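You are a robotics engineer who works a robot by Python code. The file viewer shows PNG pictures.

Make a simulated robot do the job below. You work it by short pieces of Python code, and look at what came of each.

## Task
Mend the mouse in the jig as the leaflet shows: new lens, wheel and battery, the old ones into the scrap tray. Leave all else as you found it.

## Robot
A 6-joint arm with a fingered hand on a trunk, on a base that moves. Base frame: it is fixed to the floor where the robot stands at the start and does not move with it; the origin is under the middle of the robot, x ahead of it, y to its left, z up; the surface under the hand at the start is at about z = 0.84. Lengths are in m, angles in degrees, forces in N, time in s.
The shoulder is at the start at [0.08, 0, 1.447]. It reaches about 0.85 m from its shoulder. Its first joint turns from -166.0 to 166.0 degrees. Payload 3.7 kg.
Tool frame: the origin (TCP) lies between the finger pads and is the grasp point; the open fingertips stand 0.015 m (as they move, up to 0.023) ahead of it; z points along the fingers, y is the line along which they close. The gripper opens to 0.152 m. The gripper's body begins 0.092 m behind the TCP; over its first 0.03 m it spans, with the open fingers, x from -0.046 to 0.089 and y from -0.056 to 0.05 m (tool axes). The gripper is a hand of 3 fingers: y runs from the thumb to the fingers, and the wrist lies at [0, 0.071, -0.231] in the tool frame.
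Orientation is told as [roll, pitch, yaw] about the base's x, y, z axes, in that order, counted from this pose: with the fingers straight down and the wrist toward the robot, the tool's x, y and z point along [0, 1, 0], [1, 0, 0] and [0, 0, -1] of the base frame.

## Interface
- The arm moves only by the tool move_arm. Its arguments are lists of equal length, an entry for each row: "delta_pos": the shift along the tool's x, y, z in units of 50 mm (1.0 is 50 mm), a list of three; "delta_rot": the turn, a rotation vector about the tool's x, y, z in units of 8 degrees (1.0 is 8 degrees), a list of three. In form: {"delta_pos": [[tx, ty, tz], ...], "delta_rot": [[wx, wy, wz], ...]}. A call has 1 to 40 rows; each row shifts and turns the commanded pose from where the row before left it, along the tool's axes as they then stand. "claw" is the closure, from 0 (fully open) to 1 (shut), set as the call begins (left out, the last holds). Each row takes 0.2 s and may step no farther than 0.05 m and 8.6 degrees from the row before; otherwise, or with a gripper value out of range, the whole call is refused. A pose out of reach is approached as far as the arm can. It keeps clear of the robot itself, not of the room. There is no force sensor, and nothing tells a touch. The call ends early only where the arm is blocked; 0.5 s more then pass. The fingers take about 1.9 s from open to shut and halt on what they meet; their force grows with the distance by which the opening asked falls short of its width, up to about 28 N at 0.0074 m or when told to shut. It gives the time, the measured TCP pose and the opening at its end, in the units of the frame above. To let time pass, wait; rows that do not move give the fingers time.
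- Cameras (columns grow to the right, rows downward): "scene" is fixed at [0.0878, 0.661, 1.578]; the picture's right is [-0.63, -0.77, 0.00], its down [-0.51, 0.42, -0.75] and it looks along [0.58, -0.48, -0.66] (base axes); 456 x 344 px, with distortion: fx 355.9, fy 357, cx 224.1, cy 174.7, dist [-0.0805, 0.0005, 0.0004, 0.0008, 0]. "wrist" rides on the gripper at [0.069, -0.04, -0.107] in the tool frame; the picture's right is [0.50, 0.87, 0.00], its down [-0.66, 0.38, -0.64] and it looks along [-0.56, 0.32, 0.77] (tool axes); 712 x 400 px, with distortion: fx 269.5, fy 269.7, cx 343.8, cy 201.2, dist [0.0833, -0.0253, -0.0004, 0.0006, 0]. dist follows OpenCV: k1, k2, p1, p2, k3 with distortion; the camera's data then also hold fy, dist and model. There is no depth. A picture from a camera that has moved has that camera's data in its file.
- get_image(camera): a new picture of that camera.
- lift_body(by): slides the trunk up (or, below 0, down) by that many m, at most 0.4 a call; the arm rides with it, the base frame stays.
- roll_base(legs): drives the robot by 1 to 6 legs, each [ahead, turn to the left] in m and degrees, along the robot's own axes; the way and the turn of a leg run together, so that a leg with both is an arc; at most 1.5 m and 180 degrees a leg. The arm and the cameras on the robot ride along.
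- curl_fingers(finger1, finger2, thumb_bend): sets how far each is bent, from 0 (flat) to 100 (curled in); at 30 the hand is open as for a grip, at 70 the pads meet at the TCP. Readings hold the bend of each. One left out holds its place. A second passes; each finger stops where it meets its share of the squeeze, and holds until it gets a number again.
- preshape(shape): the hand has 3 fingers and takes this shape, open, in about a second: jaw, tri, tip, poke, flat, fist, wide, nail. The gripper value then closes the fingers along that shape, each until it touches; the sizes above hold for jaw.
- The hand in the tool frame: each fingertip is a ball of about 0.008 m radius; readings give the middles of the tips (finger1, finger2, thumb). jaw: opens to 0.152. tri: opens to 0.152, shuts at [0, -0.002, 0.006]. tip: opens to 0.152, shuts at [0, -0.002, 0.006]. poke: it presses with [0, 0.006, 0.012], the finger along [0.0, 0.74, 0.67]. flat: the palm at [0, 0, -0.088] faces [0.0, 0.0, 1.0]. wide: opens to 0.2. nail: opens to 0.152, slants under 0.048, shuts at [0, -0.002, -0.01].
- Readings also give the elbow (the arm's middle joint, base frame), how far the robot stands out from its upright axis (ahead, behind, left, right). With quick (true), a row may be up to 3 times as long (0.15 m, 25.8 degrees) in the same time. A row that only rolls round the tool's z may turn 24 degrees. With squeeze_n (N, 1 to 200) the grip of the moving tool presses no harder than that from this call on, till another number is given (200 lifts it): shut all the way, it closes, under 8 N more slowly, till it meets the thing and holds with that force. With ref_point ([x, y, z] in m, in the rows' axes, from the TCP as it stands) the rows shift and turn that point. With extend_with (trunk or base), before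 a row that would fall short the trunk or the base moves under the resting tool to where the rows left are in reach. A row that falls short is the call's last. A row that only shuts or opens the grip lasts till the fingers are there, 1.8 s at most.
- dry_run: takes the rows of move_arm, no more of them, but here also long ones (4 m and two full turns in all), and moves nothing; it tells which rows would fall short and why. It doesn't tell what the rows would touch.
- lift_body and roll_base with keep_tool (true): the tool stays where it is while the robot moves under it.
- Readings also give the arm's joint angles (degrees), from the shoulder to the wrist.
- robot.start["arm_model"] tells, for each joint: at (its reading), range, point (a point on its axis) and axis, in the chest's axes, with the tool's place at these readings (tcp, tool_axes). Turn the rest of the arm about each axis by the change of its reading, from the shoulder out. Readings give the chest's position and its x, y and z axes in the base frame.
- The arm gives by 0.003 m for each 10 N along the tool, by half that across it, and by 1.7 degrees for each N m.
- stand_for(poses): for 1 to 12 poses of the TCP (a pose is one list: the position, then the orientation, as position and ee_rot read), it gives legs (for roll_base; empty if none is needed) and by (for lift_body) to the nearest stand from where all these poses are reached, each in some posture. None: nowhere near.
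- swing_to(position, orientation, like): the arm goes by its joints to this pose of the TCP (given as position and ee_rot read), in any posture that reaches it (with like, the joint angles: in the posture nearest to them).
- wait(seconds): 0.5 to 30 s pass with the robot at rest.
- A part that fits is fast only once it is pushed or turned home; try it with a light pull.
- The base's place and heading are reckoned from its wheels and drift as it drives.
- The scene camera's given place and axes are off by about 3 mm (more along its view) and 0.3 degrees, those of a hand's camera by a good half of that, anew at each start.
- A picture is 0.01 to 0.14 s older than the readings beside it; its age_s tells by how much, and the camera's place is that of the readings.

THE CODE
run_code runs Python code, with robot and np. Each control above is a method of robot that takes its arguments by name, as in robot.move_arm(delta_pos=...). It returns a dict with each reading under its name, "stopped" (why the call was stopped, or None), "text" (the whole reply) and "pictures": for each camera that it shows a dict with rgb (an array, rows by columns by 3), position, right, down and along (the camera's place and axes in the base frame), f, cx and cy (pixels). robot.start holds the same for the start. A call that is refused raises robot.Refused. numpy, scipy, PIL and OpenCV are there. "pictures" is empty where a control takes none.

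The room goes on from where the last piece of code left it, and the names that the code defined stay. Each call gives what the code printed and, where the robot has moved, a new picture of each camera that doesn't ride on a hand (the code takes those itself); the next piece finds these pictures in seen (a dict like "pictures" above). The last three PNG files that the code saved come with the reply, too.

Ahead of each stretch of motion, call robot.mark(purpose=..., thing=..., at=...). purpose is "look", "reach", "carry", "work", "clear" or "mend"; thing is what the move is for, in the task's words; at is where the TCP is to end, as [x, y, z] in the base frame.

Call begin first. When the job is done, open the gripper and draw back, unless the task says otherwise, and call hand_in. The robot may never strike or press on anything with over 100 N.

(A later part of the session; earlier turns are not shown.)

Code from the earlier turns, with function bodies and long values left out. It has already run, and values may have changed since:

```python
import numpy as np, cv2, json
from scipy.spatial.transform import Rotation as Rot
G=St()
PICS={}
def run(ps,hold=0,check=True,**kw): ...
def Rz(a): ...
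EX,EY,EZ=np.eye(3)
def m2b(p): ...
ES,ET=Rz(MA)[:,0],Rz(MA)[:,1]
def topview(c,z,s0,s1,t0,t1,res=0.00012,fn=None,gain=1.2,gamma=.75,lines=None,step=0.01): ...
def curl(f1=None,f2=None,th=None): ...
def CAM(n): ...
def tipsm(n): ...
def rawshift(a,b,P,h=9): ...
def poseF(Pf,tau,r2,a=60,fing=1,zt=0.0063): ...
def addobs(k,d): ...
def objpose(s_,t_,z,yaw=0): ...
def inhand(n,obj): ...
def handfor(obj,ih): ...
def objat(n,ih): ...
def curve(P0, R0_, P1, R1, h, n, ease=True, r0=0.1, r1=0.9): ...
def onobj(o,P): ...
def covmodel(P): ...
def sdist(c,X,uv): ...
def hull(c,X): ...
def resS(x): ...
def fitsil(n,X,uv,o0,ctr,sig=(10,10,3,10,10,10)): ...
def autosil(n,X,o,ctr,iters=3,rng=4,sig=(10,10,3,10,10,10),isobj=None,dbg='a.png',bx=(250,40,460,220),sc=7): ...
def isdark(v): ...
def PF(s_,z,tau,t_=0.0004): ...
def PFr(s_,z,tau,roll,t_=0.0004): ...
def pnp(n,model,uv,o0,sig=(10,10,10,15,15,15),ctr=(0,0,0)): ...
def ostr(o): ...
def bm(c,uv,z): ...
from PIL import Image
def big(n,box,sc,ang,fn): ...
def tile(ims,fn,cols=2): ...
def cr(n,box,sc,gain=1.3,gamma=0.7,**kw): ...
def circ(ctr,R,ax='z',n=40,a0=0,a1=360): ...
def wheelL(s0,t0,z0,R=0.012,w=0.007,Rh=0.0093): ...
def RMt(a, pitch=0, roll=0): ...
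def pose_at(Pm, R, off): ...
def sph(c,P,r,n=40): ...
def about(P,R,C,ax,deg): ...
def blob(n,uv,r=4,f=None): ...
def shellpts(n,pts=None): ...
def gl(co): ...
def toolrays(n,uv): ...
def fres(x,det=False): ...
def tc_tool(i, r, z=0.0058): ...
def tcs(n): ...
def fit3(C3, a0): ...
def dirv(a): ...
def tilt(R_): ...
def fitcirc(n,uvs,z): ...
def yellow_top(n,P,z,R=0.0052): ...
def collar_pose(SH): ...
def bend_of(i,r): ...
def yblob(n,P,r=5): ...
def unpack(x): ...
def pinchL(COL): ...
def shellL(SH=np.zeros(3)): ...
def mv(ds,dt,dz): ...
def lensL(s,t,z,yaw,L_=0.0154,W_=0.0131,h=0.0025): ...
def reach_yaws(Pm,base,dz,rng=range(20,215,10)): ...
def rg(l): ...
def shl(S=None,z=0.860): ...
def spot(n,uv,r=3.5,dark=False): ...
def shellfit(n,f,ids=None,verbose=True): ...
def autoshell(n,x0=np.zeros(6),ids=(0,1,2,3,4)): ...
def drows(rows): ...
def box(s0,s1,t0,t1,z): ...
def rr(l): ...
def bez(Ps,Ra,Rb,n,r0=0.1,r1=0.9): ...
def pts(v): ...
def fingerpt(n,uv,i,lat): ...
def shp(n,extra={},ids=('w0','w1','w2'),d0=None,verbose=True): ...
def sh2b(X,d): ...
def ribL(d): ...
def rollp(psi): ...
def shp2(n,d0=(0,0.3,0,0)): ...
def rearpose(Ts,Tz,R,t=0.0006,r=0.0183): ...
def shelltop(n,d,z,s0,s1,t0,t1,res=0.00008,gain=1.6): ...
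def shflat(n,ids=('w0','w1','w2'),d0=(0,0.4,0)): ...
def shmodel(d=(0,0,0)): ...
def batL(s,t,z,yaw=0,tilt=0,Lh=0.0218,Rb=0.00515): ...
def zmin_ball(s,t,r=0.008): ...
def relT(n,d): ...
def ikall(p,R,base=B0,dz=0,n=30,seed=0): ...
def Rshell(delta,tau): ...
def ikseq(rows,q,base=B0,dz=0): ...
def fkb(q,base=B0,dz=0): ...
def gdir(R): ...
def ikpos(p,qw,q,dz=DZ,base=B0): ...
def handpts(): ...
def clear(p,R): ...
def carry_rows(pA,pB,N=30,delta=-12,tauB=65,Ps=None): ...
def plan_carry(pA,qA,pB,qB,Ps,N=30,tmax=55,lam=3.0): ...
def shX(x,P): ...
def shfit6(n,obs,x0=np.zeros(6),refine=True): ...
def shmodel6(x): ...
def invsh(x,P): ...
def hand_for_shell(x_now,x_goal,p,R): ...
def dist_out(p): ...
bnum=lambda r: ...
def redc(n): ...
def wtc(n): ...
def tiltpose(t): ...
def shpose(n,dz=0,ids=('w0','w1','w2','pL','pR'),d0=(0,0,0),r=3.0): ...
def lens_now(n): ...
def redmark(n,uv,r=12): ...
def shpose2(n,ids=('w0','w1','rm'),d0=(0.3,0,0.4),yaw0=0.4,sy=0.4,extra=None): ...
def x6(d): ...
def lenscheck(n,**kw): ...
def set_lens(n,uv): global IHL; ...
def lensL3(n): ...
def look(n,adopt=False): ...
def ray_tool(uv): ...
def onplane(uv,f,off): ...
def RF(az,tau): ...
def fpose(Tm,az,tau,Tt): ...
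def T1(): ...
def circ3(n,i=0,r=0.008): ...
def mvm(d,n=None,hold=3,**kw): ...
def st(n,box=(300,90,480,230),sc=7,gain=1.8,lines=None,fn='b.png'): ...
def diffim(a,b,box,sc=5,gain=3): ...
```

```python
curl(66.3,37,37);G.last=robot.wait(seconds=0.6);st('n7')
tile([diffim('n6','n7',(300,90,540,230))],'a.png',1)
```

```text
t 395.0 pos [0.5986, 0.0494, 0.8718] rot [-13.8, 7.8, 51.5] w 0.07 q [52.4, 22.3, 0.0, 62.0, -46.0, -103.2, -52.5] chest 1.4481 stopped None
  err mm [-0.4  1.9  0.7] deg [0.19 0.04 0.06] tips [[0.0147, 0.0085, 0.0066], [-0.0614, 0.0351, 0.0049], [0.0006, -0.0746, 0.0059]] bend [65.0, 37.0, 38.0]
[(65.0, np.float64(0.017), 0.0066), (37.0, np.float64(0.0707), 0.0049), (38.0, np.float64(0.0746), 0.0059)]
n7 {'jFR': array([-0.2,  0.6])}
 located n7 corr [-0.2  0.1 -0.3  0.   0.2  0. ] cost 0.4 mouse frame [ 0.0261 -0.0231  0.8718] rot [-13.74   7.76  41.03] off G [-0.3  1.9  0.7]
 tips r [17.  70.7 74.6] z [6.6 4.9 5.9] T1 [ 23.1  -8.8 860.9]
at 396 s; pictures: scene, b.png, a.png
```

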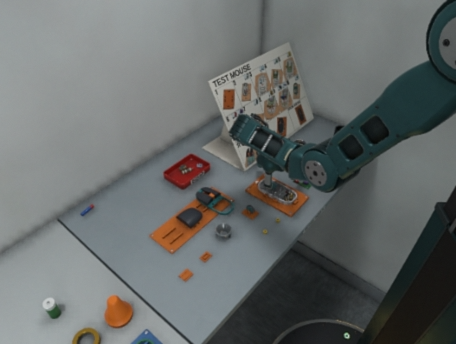

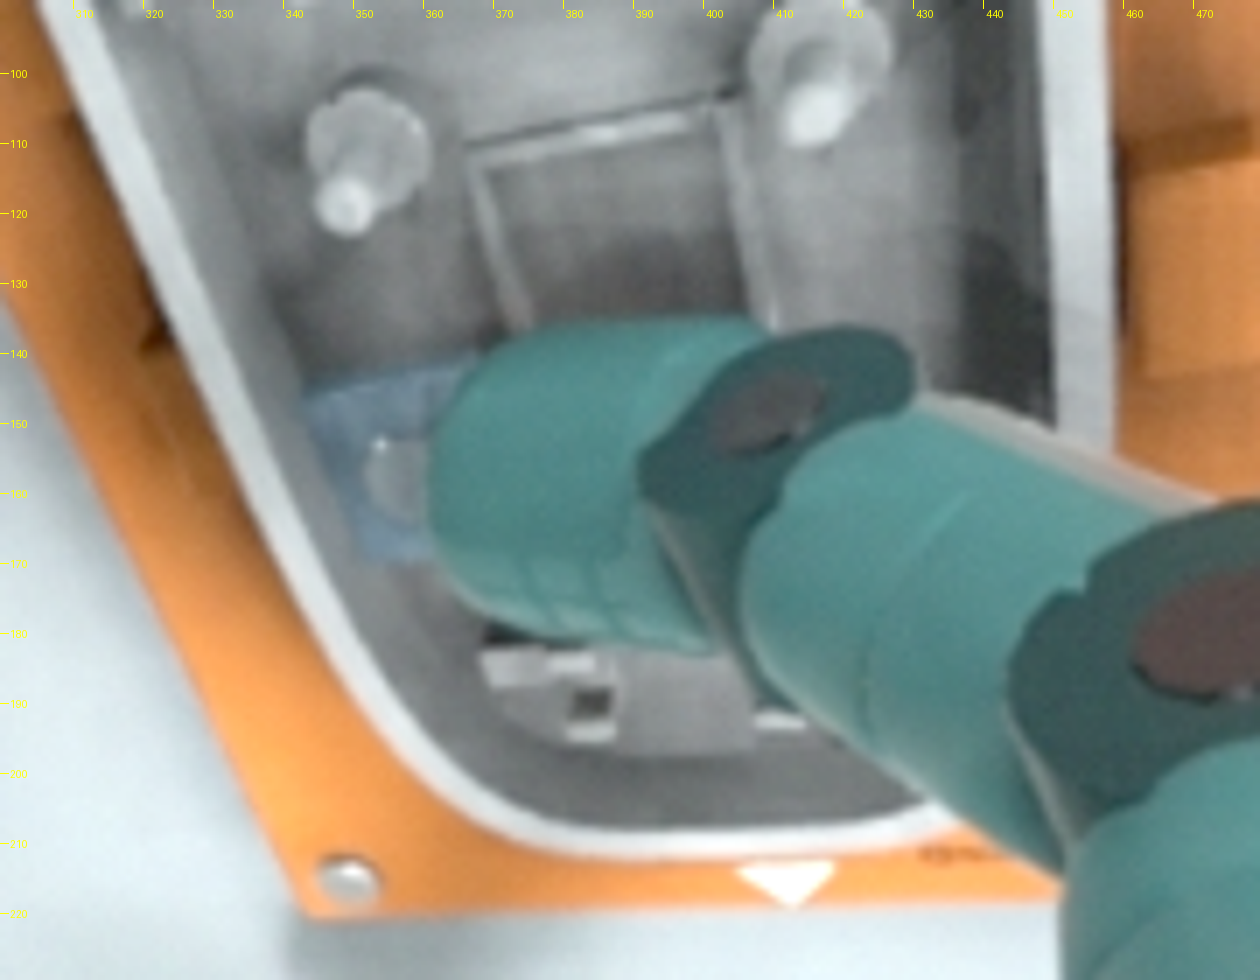

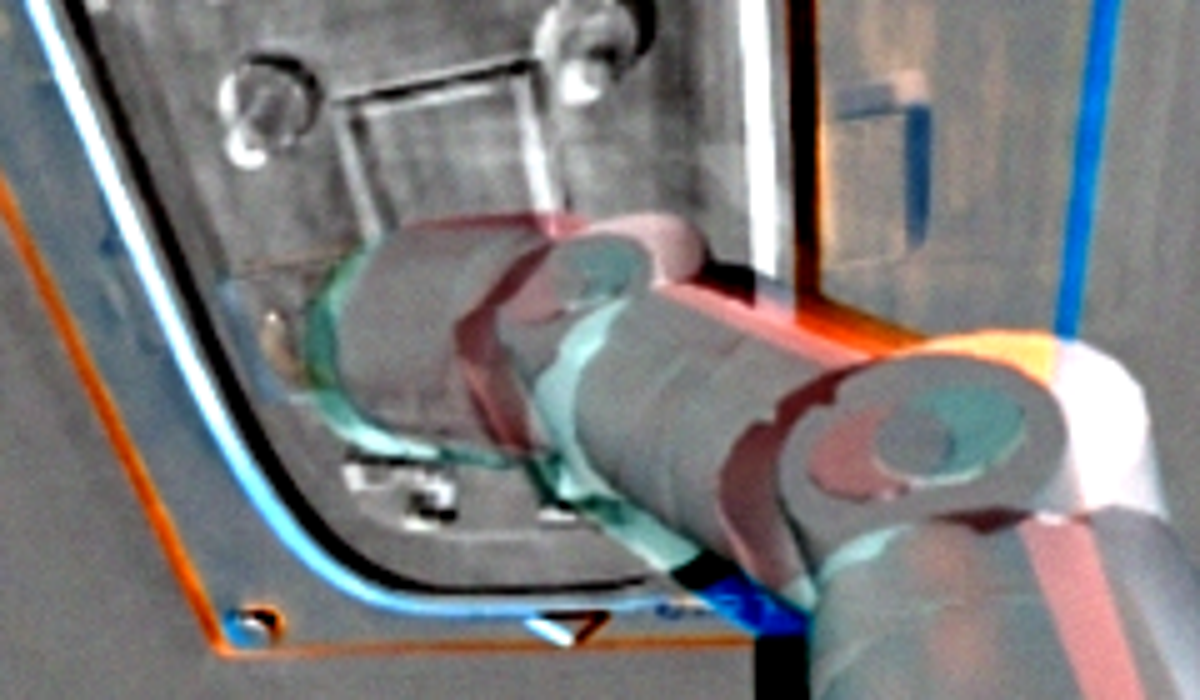

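```python
mvm([0,-0.5,4.5],n=4);st('n8')
tile([diffim('n7','n8',(300,90,540,230))],'a.png',1)
```

```text
t 397.2 pos [0.6004, 0.0485, 0.8768] rot [-13.7, 7.8, 51.4] w 0.0713 q [52.7, 22.3, 0.0, 62.8, -46.3, -103.5, -53.2] chest 1.4481 stopped None
  err mm [1.4 1.5 1.2] deg [ 0.25  0.11 -0.05] tips [[0.0164, 0.0101, 0.0093], [-0.0614, 0.0351, 0.0049], [0.0006, -0.0746, 0.0059]] bend [63.0, 37.0, 38.0]
n8 {'jFR': array([0.5, 0.5])}
 located n8 corr [-0.2 -0.3 -0.1 -0.1  0.1 -0.2] cost 0.6 mouse frame [ 0.0263 -0.0252  0.8758] rot [-13.79   7.82  41.02] off G [0.2 0.3 0.2]
 tips r [19.3 70.7 74.6] z [9.3 4.9 5.9] T1 [ 23.5  -9.4 861.6]
at 397 s; pictures: scene, b.png, a.png
```

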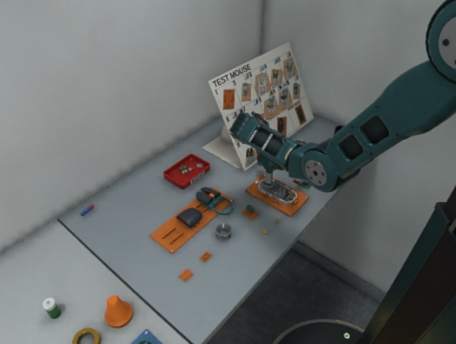

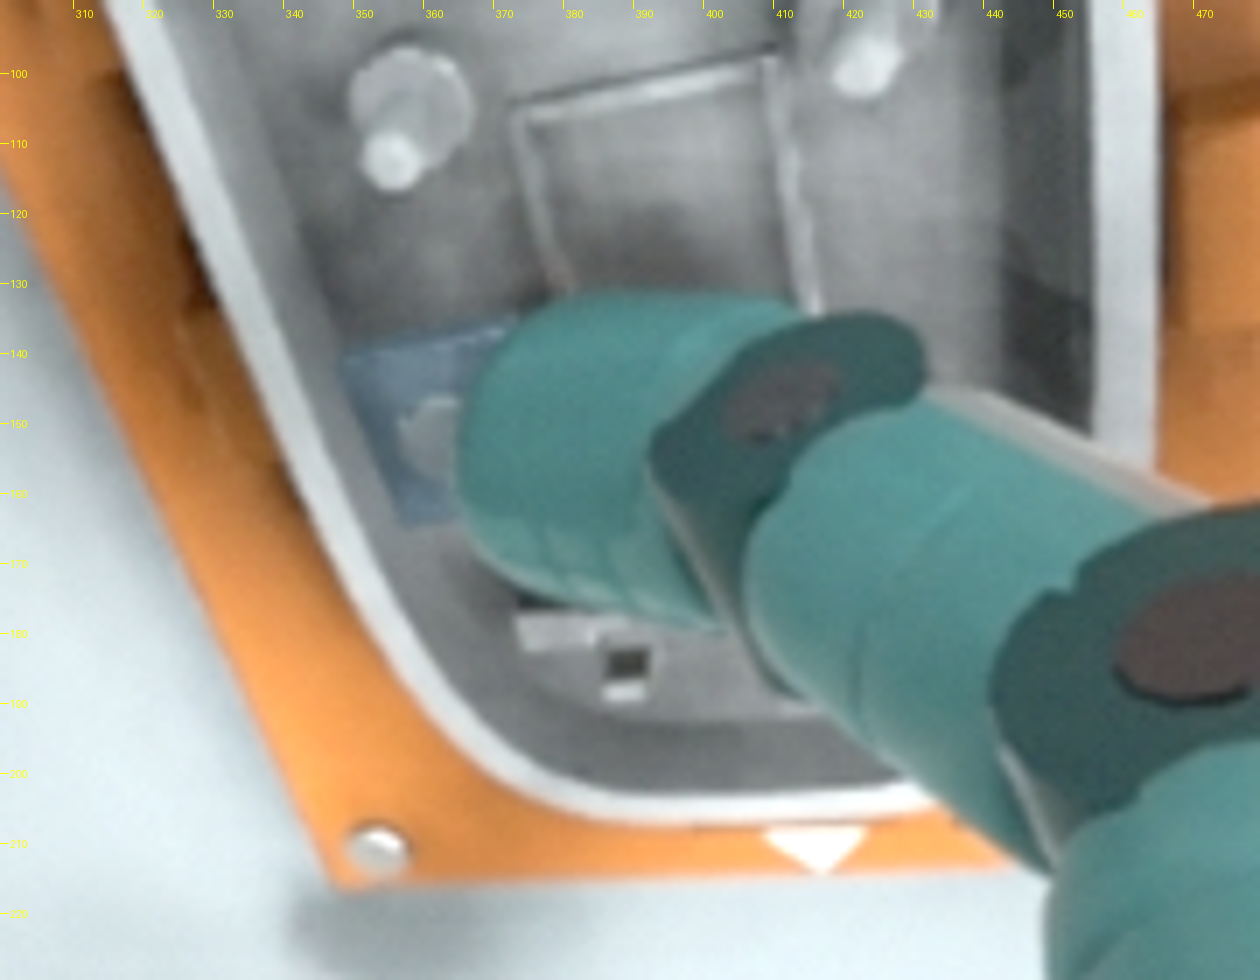

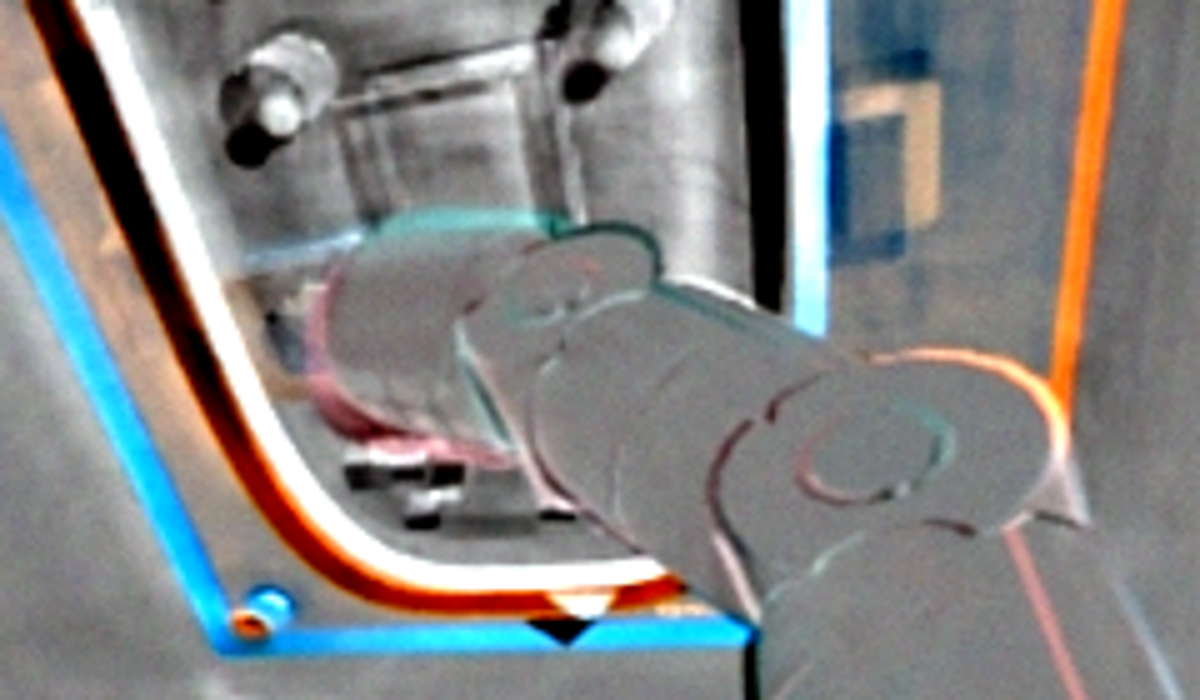

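```python
mvm([0,-0.5,3.5],n=4)
LL=lambda s=0.023,t=-0.0185,z=0.8542,y=2:lensL(s,t,z,y,0.016,0.0136,0.0024)
st('n9')
tile([cr(n,(335,115,395,175),9,gain=2.2,lines=LL()[:1]) for n in ('n5','n7','n8','n9')],'a.png',2)
```

```text
t 399.0 pos [0.5996, 0.0484, 0.88] rot [-13.9, 7.9, 51.3] w 0.0713 q [52.6, 22.3, 0.0, 63.6, -46.4, -104.1, -53.7] chest 1.4481 stopped None
  err mm [0.5 1.9 0.9] deg [ 0.05  0.02 -0.13] tips [[0.017, 0.0101, 0.0095], [-0.0614, 0.0351, 0.0049], [0.0006, -0.0746, 0.0059]] bend [62.0, 37.0, 38.0]
n9 {'jFR': array([0.5, 0.4])}
 located n9 corr [-0.2 -0.3 -0.1 -0.1  0.1 -0.2] cost 0.5 mouse frame [ 0.0269 -0.0251  0.8793] rot [-13.89   7.84  40.92] off G [0.7 1.  0.2]
 tips r [19.8 70.7 74.6] z [9.5 4.9 5.9] T1 [ 23.8  -9.  864.7]
at 399 s; pictures: scene, b.png, a.png
```

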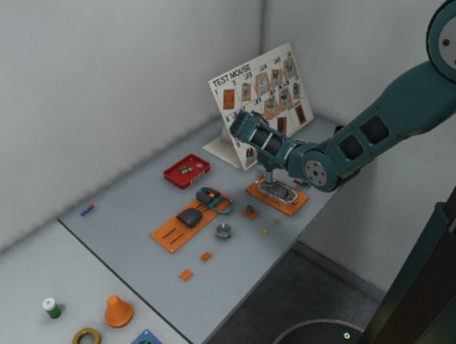

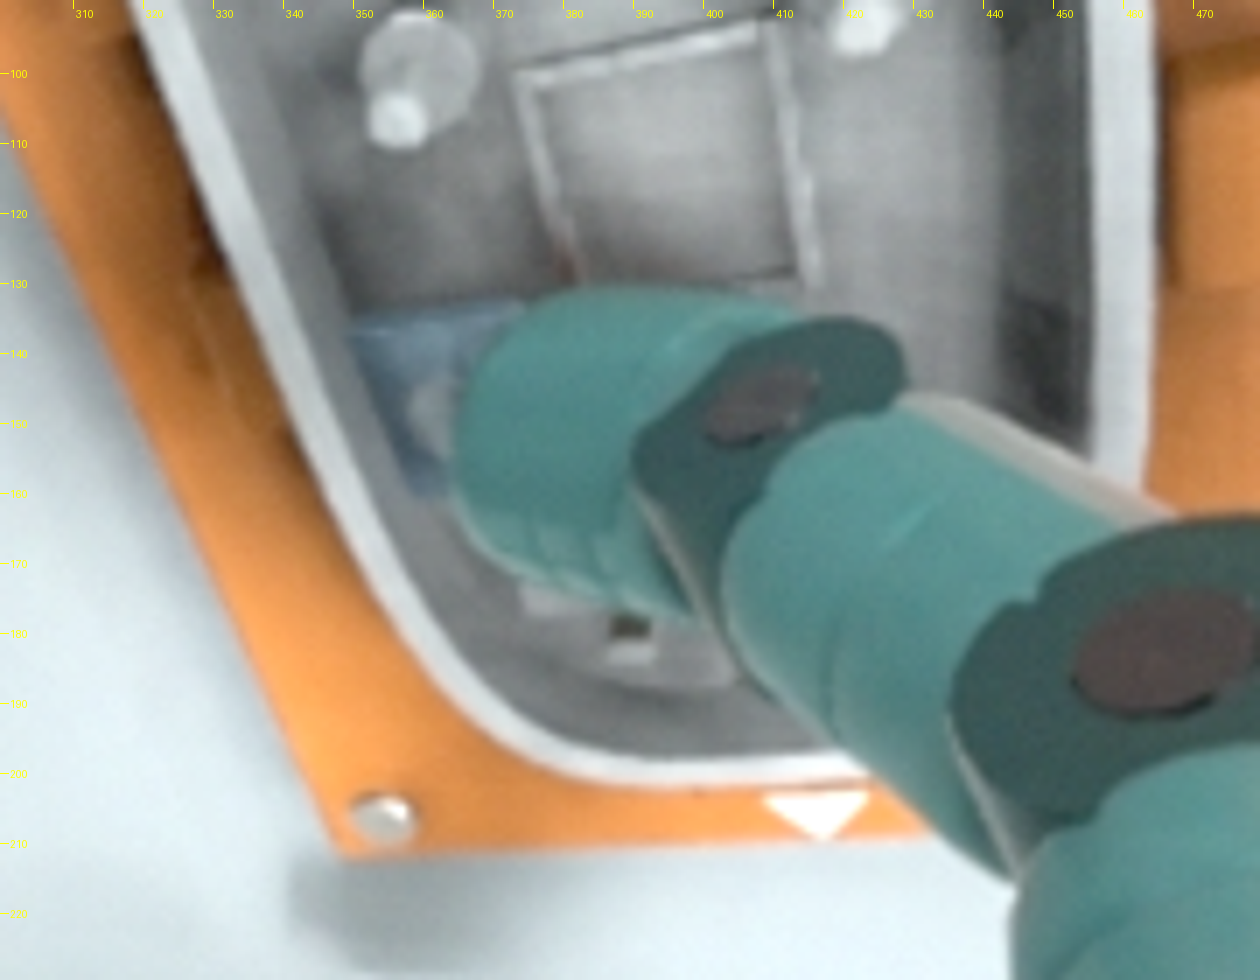

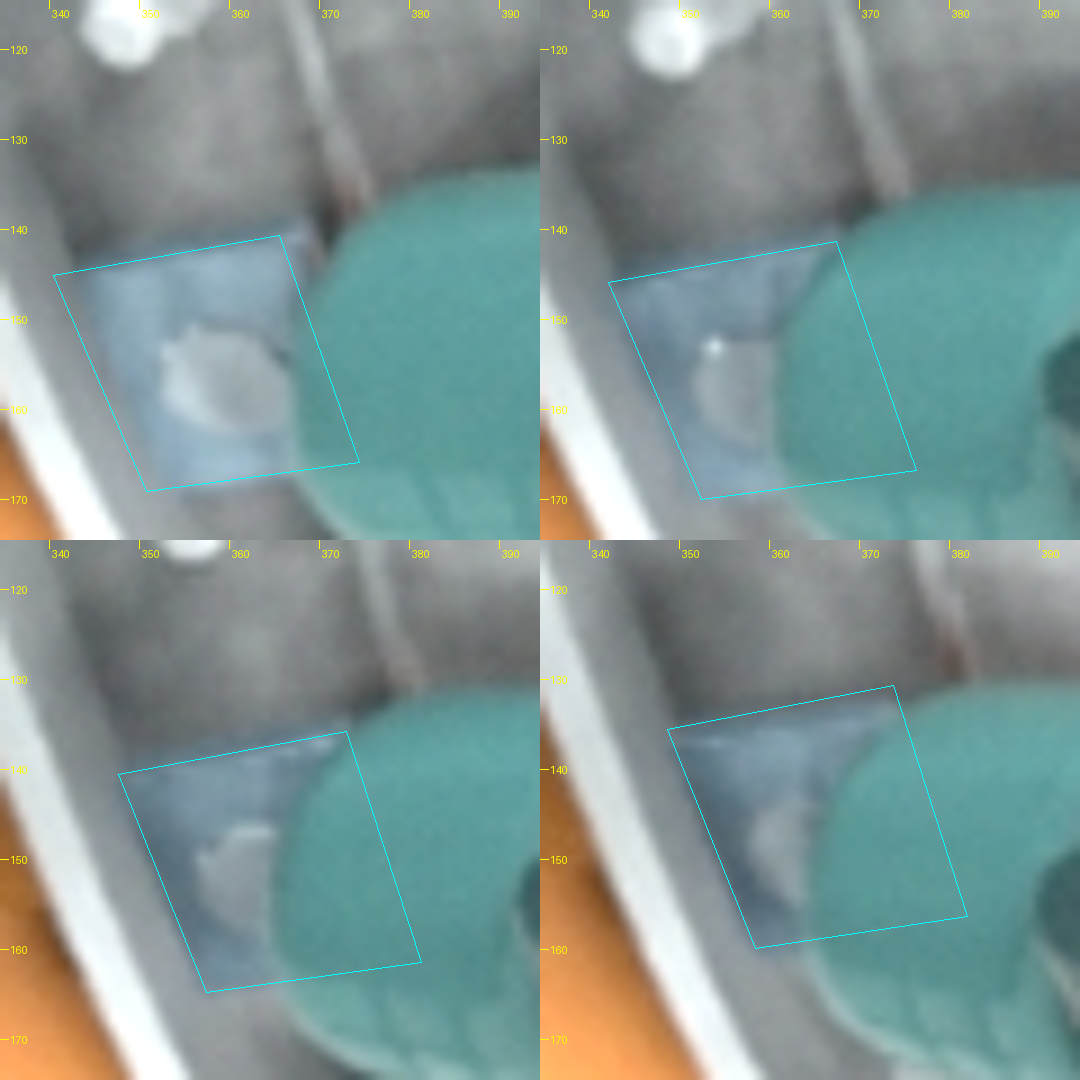

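```python
PV=m2b([0.0152,-0.0254,0.853])
def swing(deg,d=(0,0,0),n=6,hold=3,C=None):
    C=PV if C is None else C;d=np.array(d)*1e-3;dv=d[0]*ES+d[1]*ET+d[2]*EZ;rows=[]
    for k in range(1,n+1):
        p,R=about(G.p,G.R,C,EZ,deg*k/n);rows.append((p+dv*k/n,R))
    return run(rows,hold=hold)
swing(20,(-0.7,-0.7,0.6))
st('n10')
tile([np.array(topview(CAM('n10'),0.855,-0.008,0.040,-0.032,0.012,res=0.00005,gain=1.9,step=0.005))],'a.png',1)
```

```text
t 401.0 pos [0.5979, 0.0505, 0.8804] rot [-14.0, 7.4, 71.4] w 0.0713 q [52.7, 13.6, 0.0, 77.1, -49.1, -92.1, -70.6] chest 1.4481 stopped None
  err mm [0.4 1.2 0.7] deg [ 0.48 -0.22 -0.01] tips [[0.0172, 0.0099, 0.012], [-0.0614, 0.0351, 0.0049], [0.0006, -0.0746, 0.0059]] bend [62.0, 37.0, 38.0]
n10 {'jFR': array([0.1, 1.3])}
 located n10 corr [-0.4 -0.3 -0.6 -0.   0.4 -0.2] cost 2.0 mouse frame [ 0.0249 -0.0226  0.8794] rot [-14.04   7.37  60.99] off G [-0.   0.3 -0.3]
 tips r [19.8 70.7 74.6] z [12.   4.9  5.9] T1 [ 16.7  -9.1 862.4]
at 401 s; pictures: scene, b.png, a.png
```

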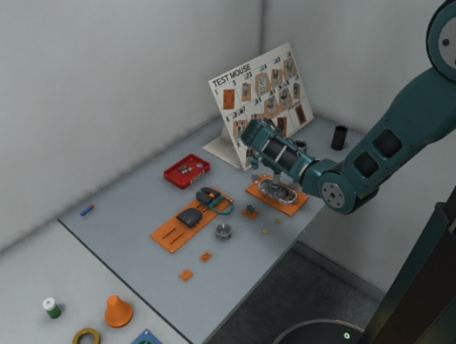

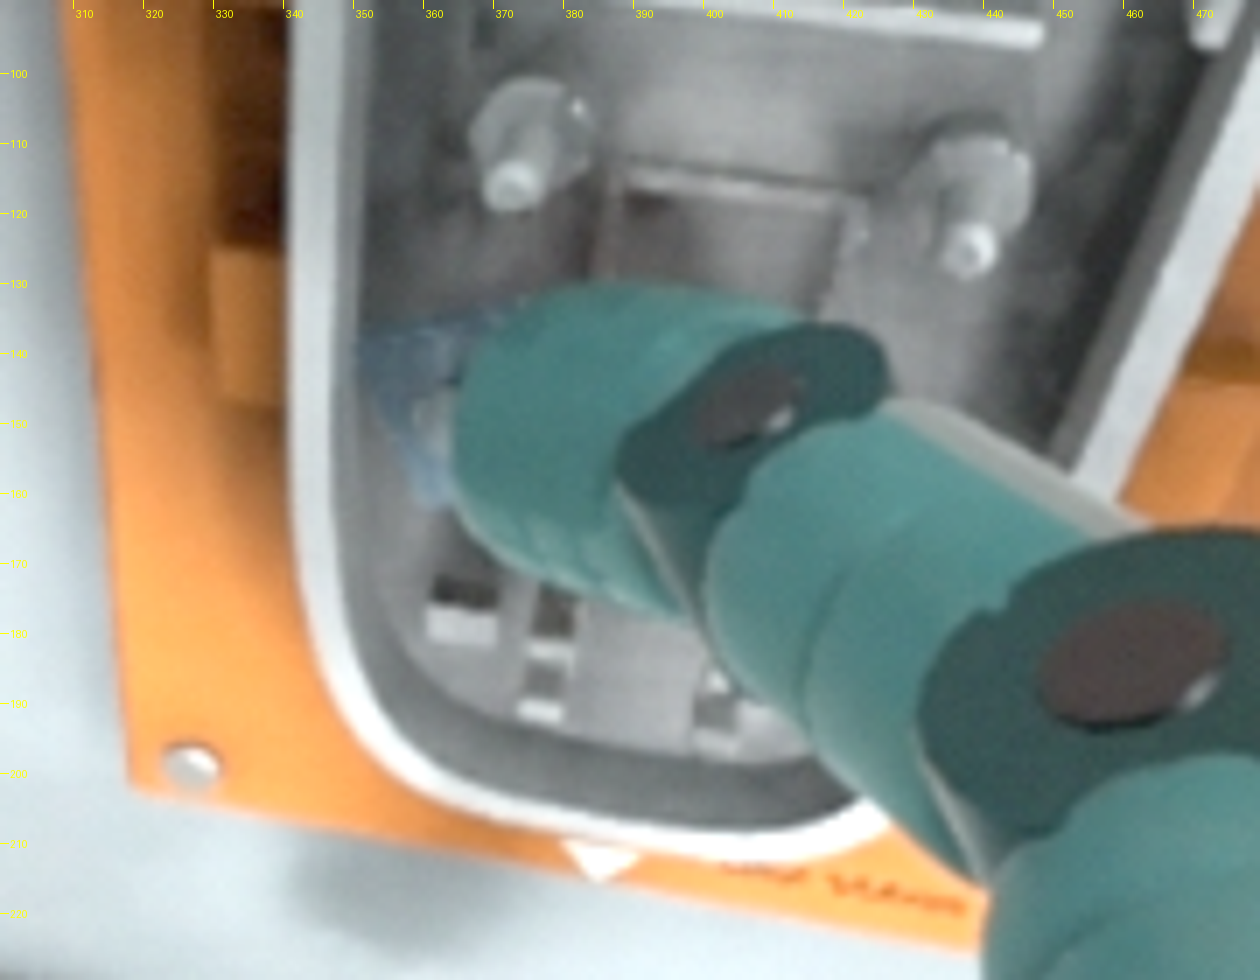

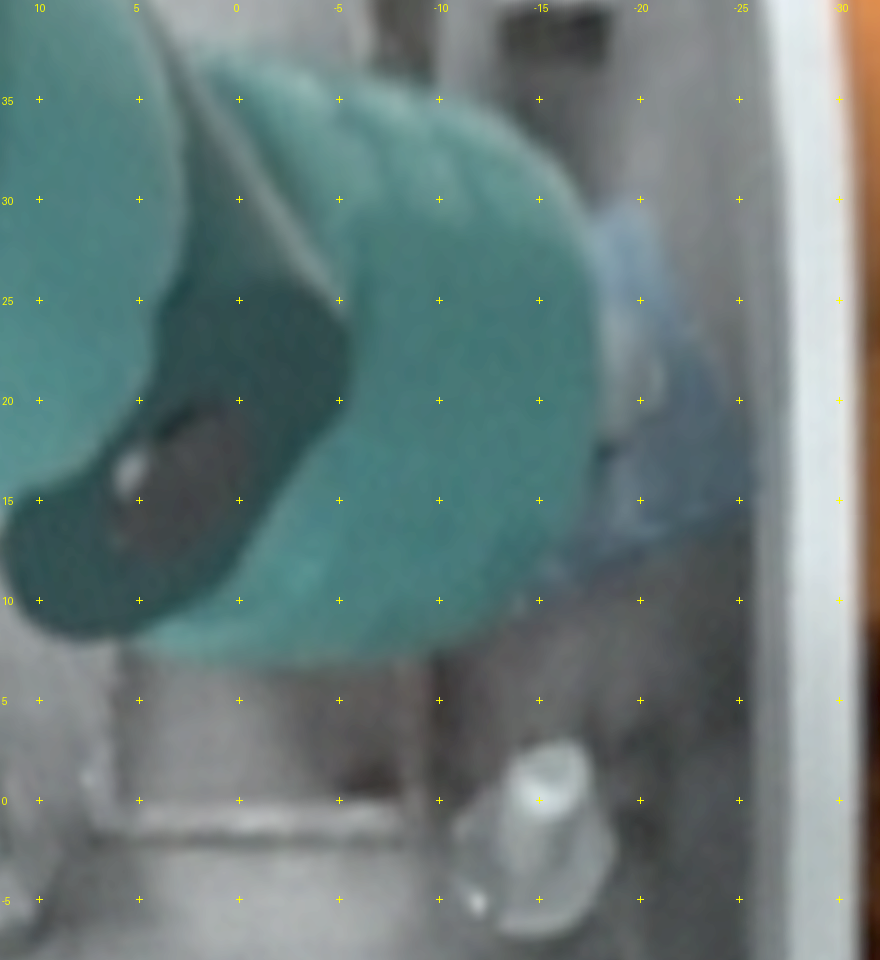

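```python
def lensP(s,t,psi,th,ph=0,z0=0.8518):
    # rear-right bottom corner at (s,t); yaw psi; th: left edge raised; ph: front raised
    Q=Rz(psi)@Rot.from_euler('y',-ph,degrees=True).as_matrix()@Rot.from_euler('x',th,degrees=True).as_matrix()
    P=np.array([[0,0],[.016,0],[.016,.0136],[0,.0136],[0,0]]);o=np.array([s*1e-3,t*1e-3,z0])
    a=np.linspace(0,2*np.pi,25)
    return [m2b(np.c_[P,np.full(5,h)]@Q.T+o) for h in (0.0024,0)]+[m2b(np.c_[0.008+0.0037*np.cos(a),0.0068+0.0037*np.sin(a),np.full(25,0.003)]@Q.T+o)]
tile([cr('n10',(342,120,387,170),12,gain=2.6,gamma=1.0),cr('n10',(342,120,387,170),12,gain=2.6,gamma=1.0,lines=lensP(15.2,-25.6,22,0)),cr('n10',(342,120,387,170),12,gain=2.6,gamma=1.0,lines=lensP(15.2,-25.3,22,13)),
      cr('n9',(342,120,387,170),12,gain=2.6,gamma=1.0),cr('n9',(342,120,387,170),12,gain=2.6,gamma=1.0,lines=lensP(15.2,-25.6,2,0)),cr('n9',(342,120,387,170),12,gain=2.6,gamma=1.0,lines=lensP(15.2,-25.3,2,13))],'a.png',3)
G.last=robot.wait(seconds=0.5) if False else G.last
print(G.last['text'])
```

```text
clock: 401.0
position: [0.5979, 0.0505, 0.8804]
ee_rot: [-14.0, 7.4, 71.4]
grip_width: 0.0713
shape: fingers
bend: [62.0, 37.0, 38.0]
fingertips: [[0.0172, 0.0099, 0.012], [-0.0614, 0.0351, 0.0049], [0.0006, -0.0746, 0.0059]]
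joint angles: [52.7, 13.6, 0.0, 77.1, -49.1, -92.1, -70.6]
elbow: [0.3159, 0.1732, 1.1245]
joints allow a turn about the tool's z of: [60.0, -90.0]
trunk travel left (down, up): [-0.809, 0.031]
robot x, y, heading: [0.1471, 0.1151, 50.4]
stands out: [0.371, 0.268, 0.304, 0.444]
chest position: [0.1479, 0.1157, 1.4481]
chest axes: [[0.6377, 0.7703, -0.0002], [-0.7703, 0.6377, -0.0002], [-0.0001, 0.0003, 1.0]]
at 401 s; pictures: a.png
```

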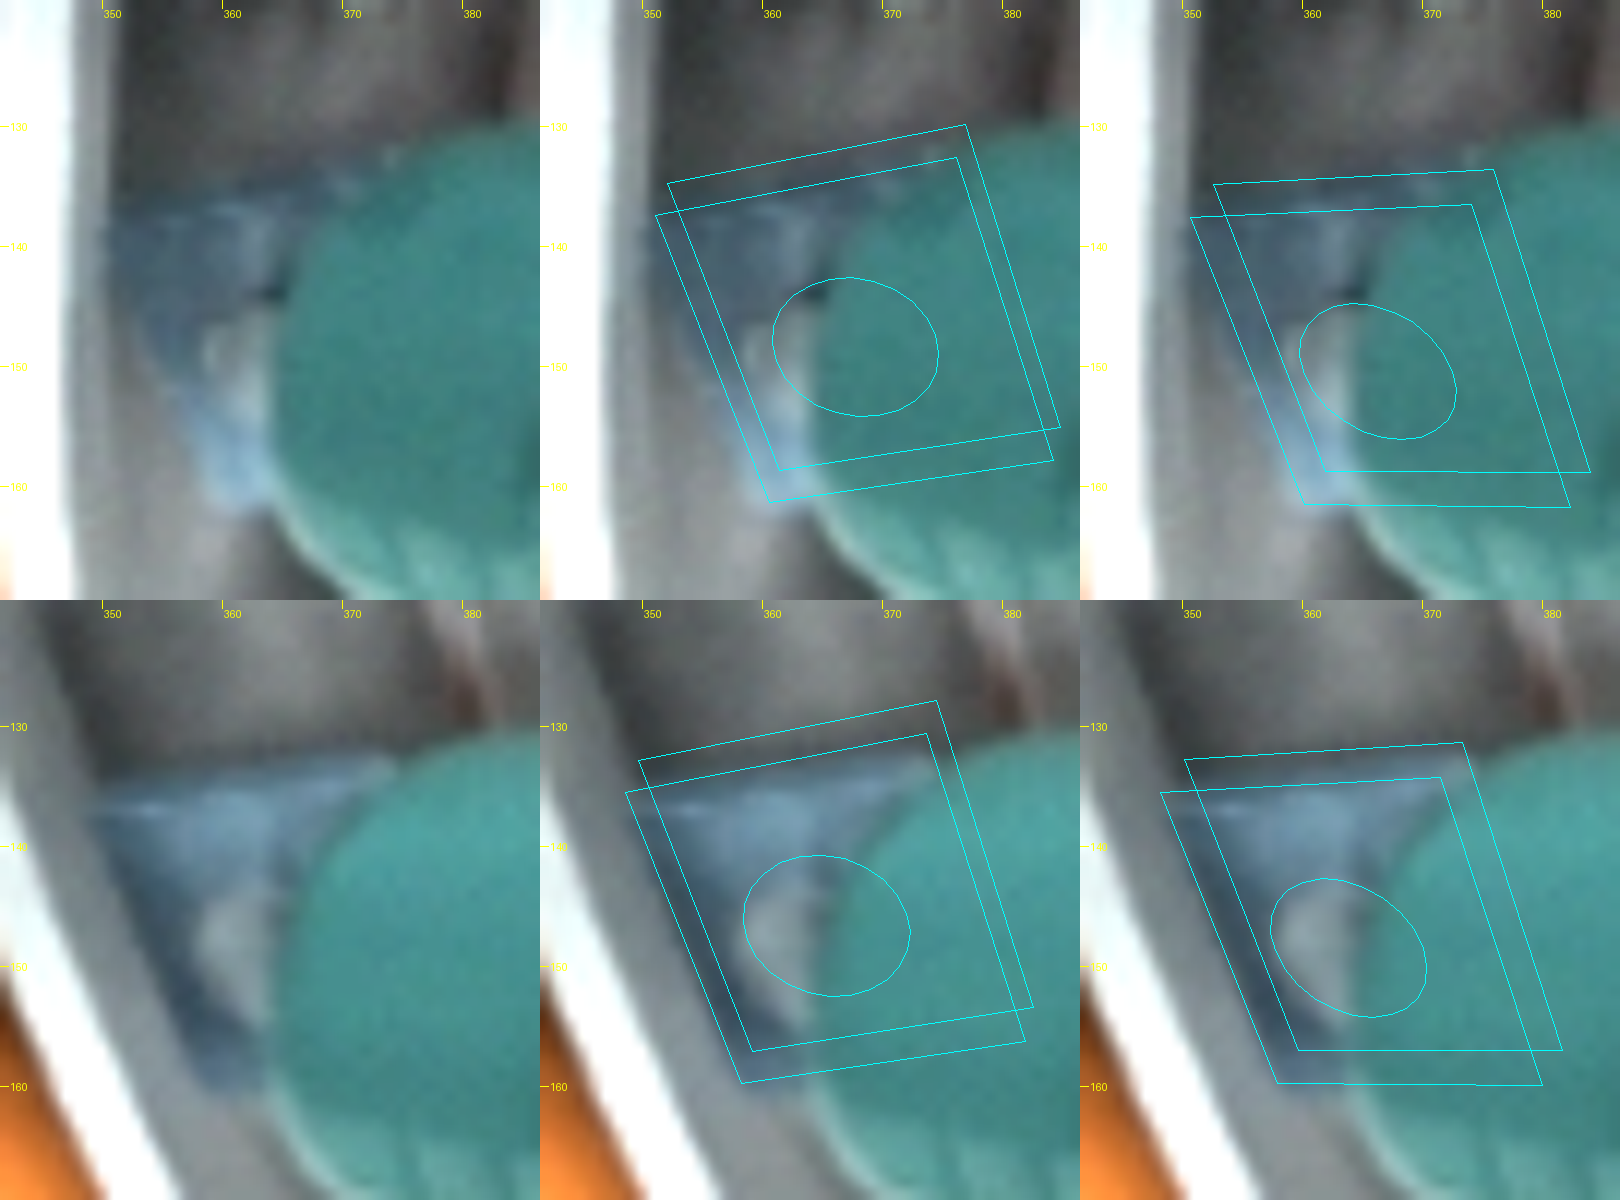

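```python
mvm([0.2,-0.4,3.0],n=3)
st('n11')
tile([cr('n11',(342,115,387,165),12,gain=2.6,gamma=1.0),cr('n11',(342,115,387,165),12,gain=2.6,gamma=1.0,lines=lensP(15.6,-26,22,0)),cr('n11',(342,115,387,165),12,gain=2.6,gamma=1.0,lines=lensP(15.6,-25.7,22,13))],'a.png',3)
```

```text
t 402.3 pos [0.5989, 0.0511, 0.8832] rot [-14.0, 7.4, 71.4] w 0.0721 q [52.8, 13.7, 0.0, 77.5, -49.1, -92.3, -71.1] chest 1.4481 stopped None
  err mm [1.2 2.2 0.5] deg [ 0.48 -0.22 -0.01] tips [[0.0179, 0.0098, 0.0121], [-0.0614, 0.0351, 0.0049], [0.0006, -0.0746, 0.0059]] bend [61.0, 37.0, 38.0]
n11 {'jFR': array([1.5, 1.6])}
 located n11 corr [-0.4 -1.2 -0.5 -0.2  0.4 -0.4] cost 5.1 mouse frame [ 0.0253 -0.0233  0.8823] rot [-14.06   7.41  60.96] off G [ 0.2  0.1 -0.4]
 tips r [20.4 70.7 74.6] z [12.1  4.9  5.9] T1 [ 16.4  -9.6 865. ]
at 402 s; pictures: scene, b.png, a.png
```

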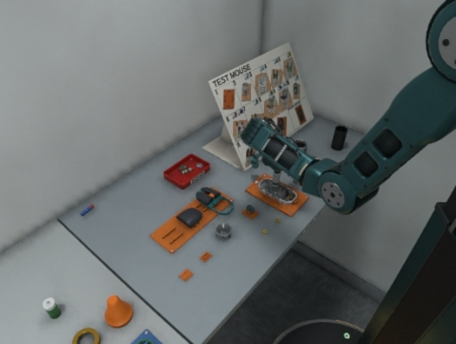

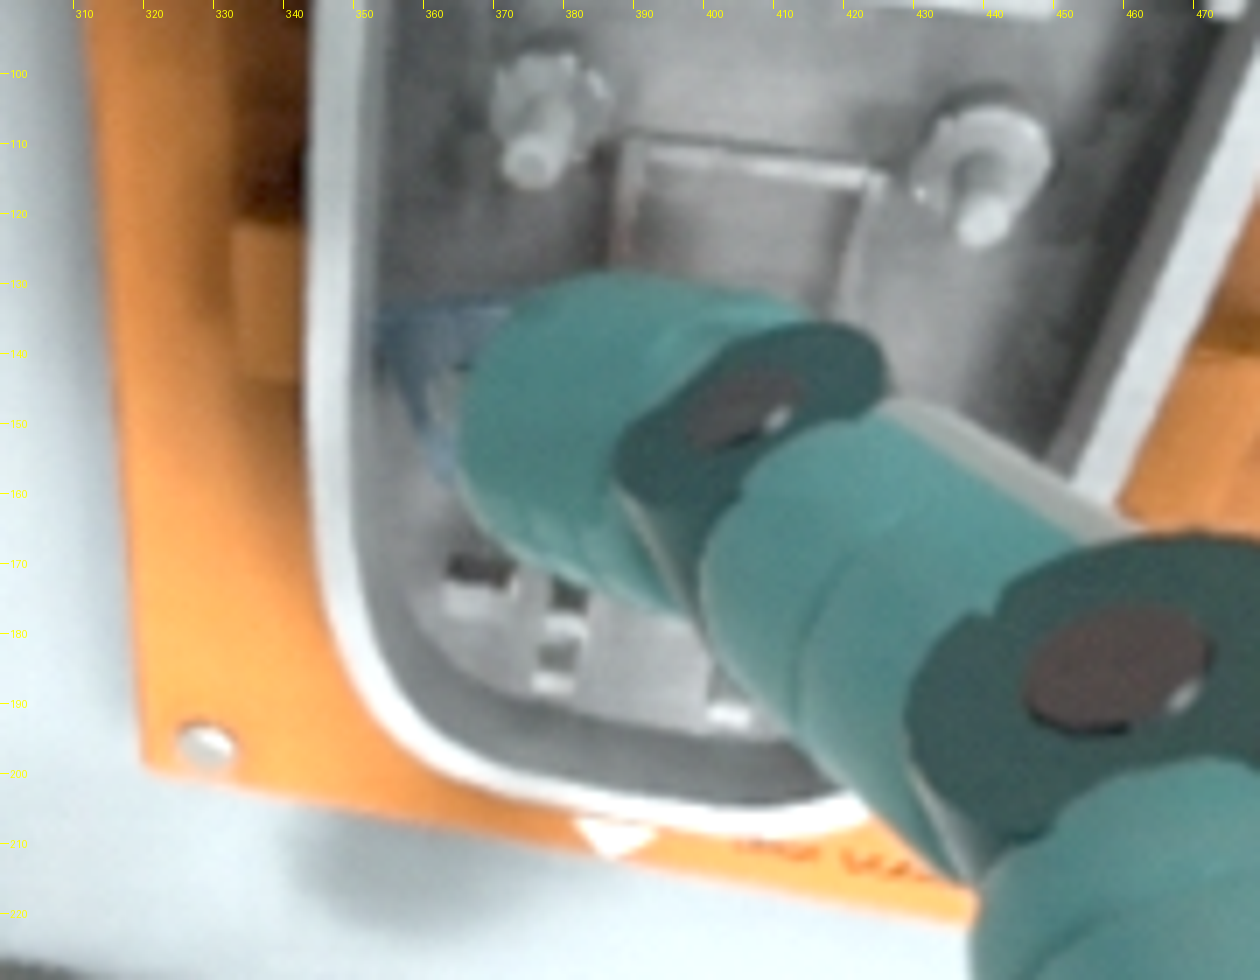

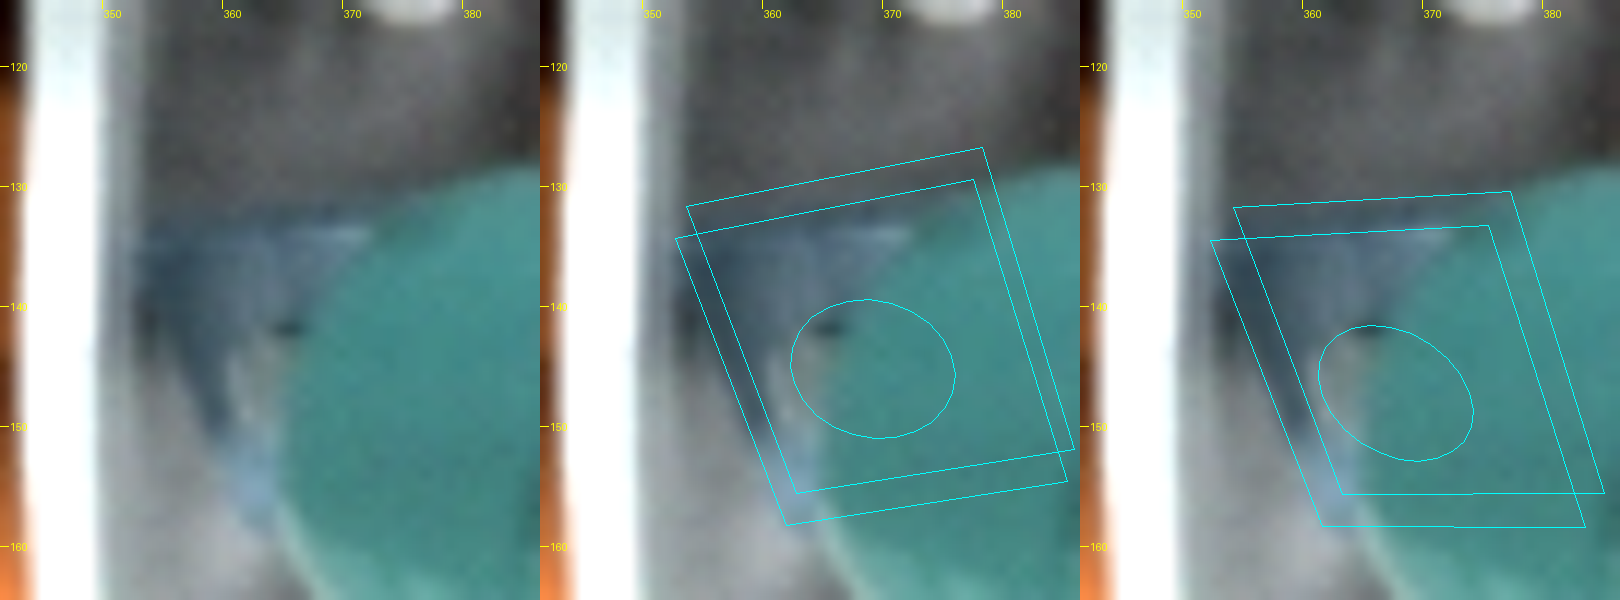

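```python
PV=m2b([0.0156,-0.0256,0.853])
swing(22,(-0.3,0.3,0.3),n=7)
st('n12')
tile([np.array(topview(CAM('n12'),0.855,-0.008,0.040,-0.032,0.012,res=0.00006,gain=1.9,step=0.005)),cr('n12',(342,115,392,170),12,gain=2.6,gamma=1.0,lines=lensP(15.6,-25.7,44,13))],'a.png',2)
```

```text
t 404.4 pos [0.594, 0.0522, 0.883] rot [-14.3, 7.5, 93.1] w 0.0693 q [55.2, 6.2, 0.0, 87.7, -46.4, -76.0, -89.2] chest 1.4485 stopped None
  err mm [-1.3 -0.  -0. ] deg [ 0.44 -0.33 -0.27] tips [[0.0139, 0.0071, 0.011], [-0.0614, 0.0351, 0.0049], [0.0006, -0.0746, 0.0059]] bend [64.0, 37.0, 38.0]
n12 {'jFL': array([ 1.1, -0.3])}
 located n12 corr [ 0.5 -0.4  0.2  0.  -0.2 -0.5] cost 1.6 mouse frame [ 0.0228 -0.0198  0.8827] rot [-14.31   7.54  82.66] off G [-0.4 -0.2 -0.4]
 tips r [15.6 70.7 74.6] z [11.   4.9  5.9] T1 [ 12.8 -13.3 867.7]
at 404 s; pictures: scene, b.png, a.png
```

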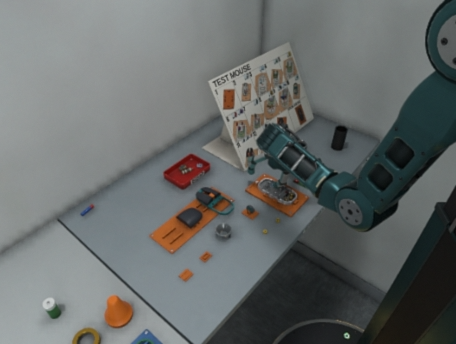

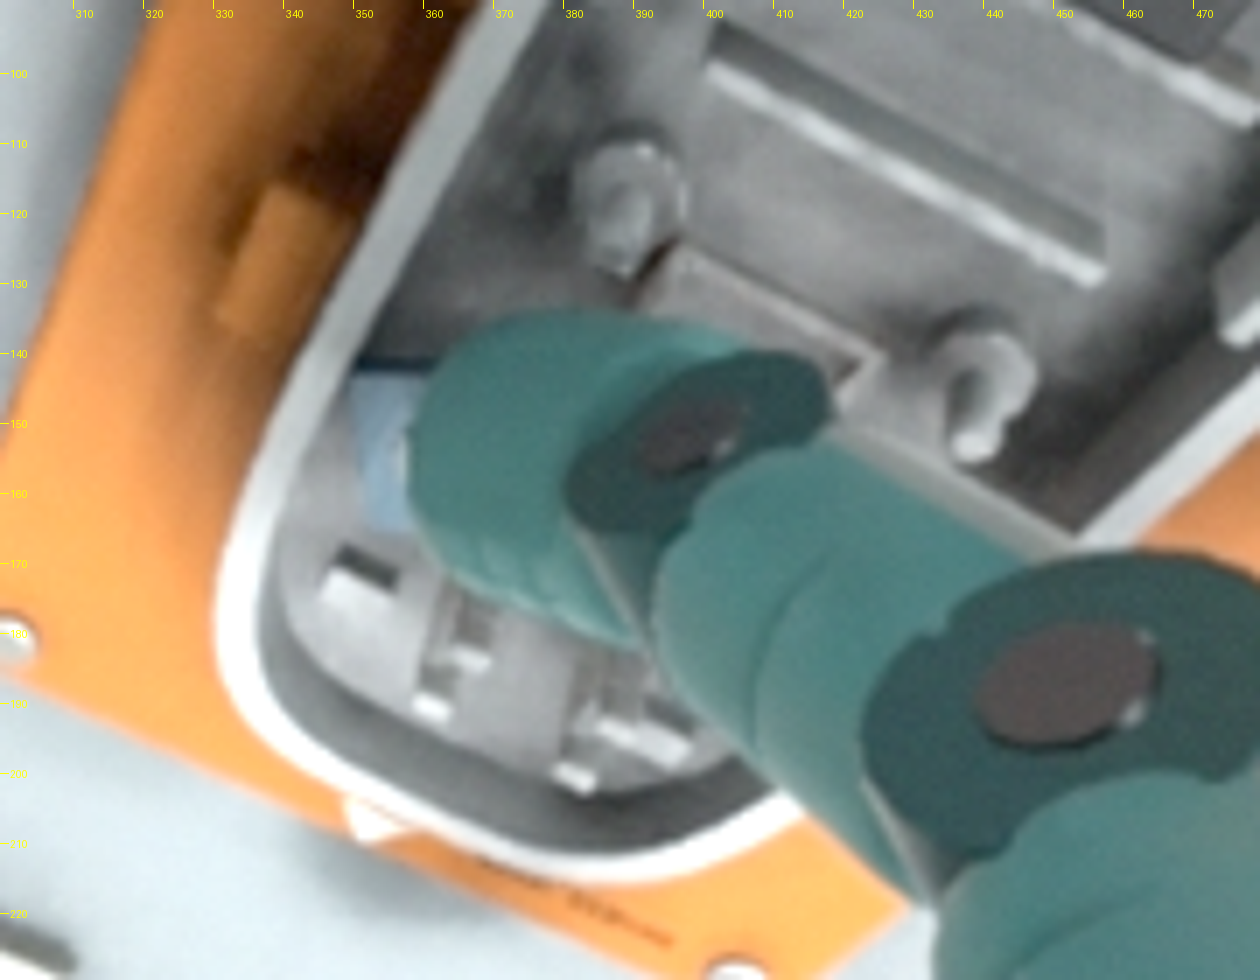

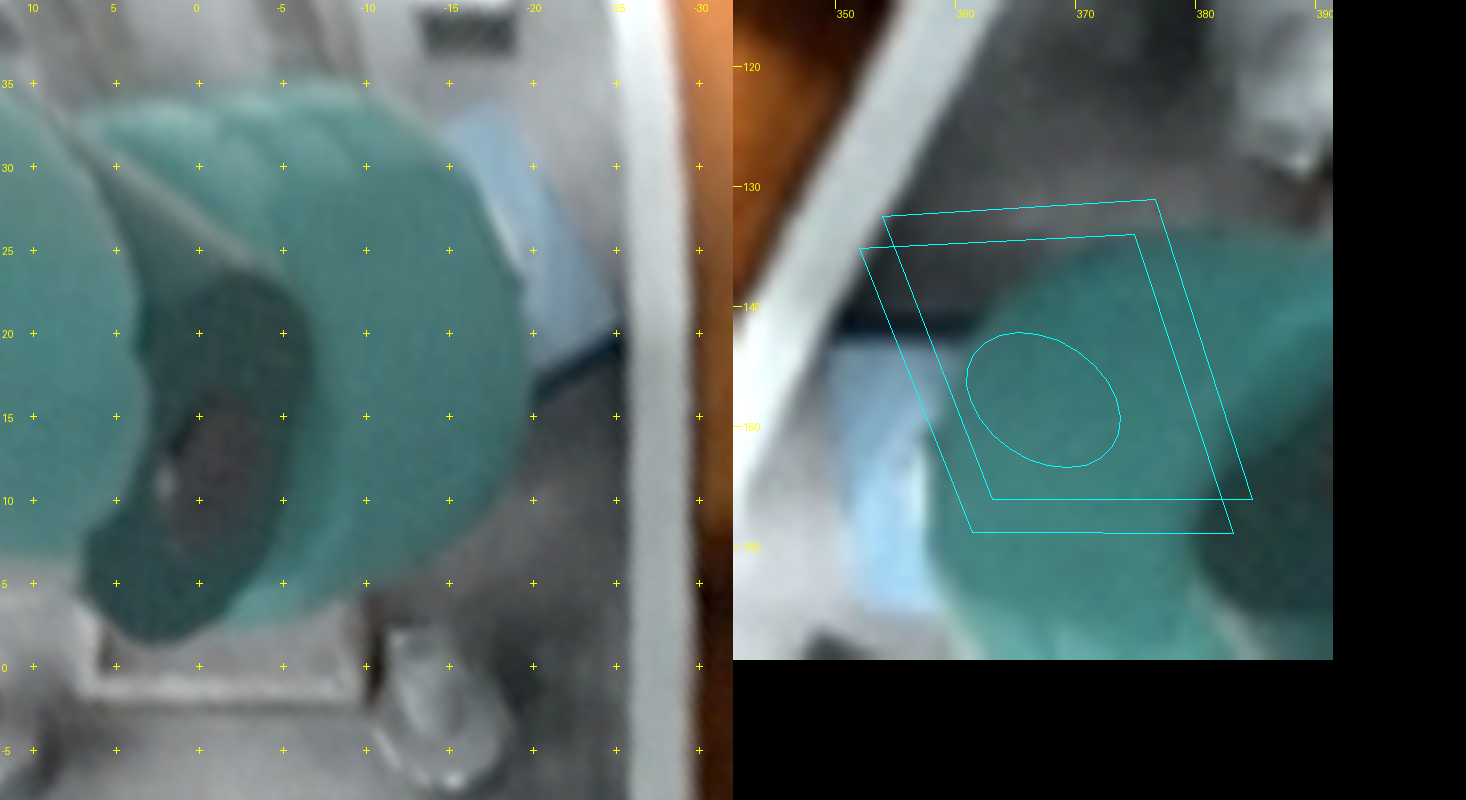

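```python
robot.mark(purpose='mend',thing='new lens',at=(G.p+0.010*EZ-0.002*ES+0.006*ET).tolist())
mvm([-2,6,10],n=3)
st('n13')
tile([np.array(topview(CAM('n13'),0.8542,-0.008,0.046,-0.032,0.016,res=0.00005,gain=1.7,step=0.005))],'a.png',1)
```

```text
t 405.7 pos [0.5926, 0.0573, 0.8939] rot [-14.3, 7.5, 93.1] w 0.0693 q [54.4, 5.6, 0.0, 90.7, -46.2, -78.3, -90.3] chest 1.4485 stopped None
  err mm [ 0.4 -0.5  0.9] deg [ 0.44 -0.33 -0.27] tips [[0.0139, 0.0071, 0.011], [-0.0614, 0.0351, 0.0049], [0.0006, -0.0746, 0.0059]] bend [64.0, 37.0, 38.0]
n13 {'jFR': array([0.8, 0.2]), 'jFL': array([0.2, 0.4])}
 located n13 corr [-0.  -0.4  0.1 -0.5 -0.1  0.2] cost 1.5 mouse frame [ 0.0213 -0.0145  0.8931] rot [-14.26   7.57  82.68] off G [ 0.2 -0.8  0.1]
 tips r [15.6 70.7 74.6] z [11.   4.9  5.9] T1 [ 11.3  -8.  878.2]
at 406 s; pictures: scene, b.png, a.png
```

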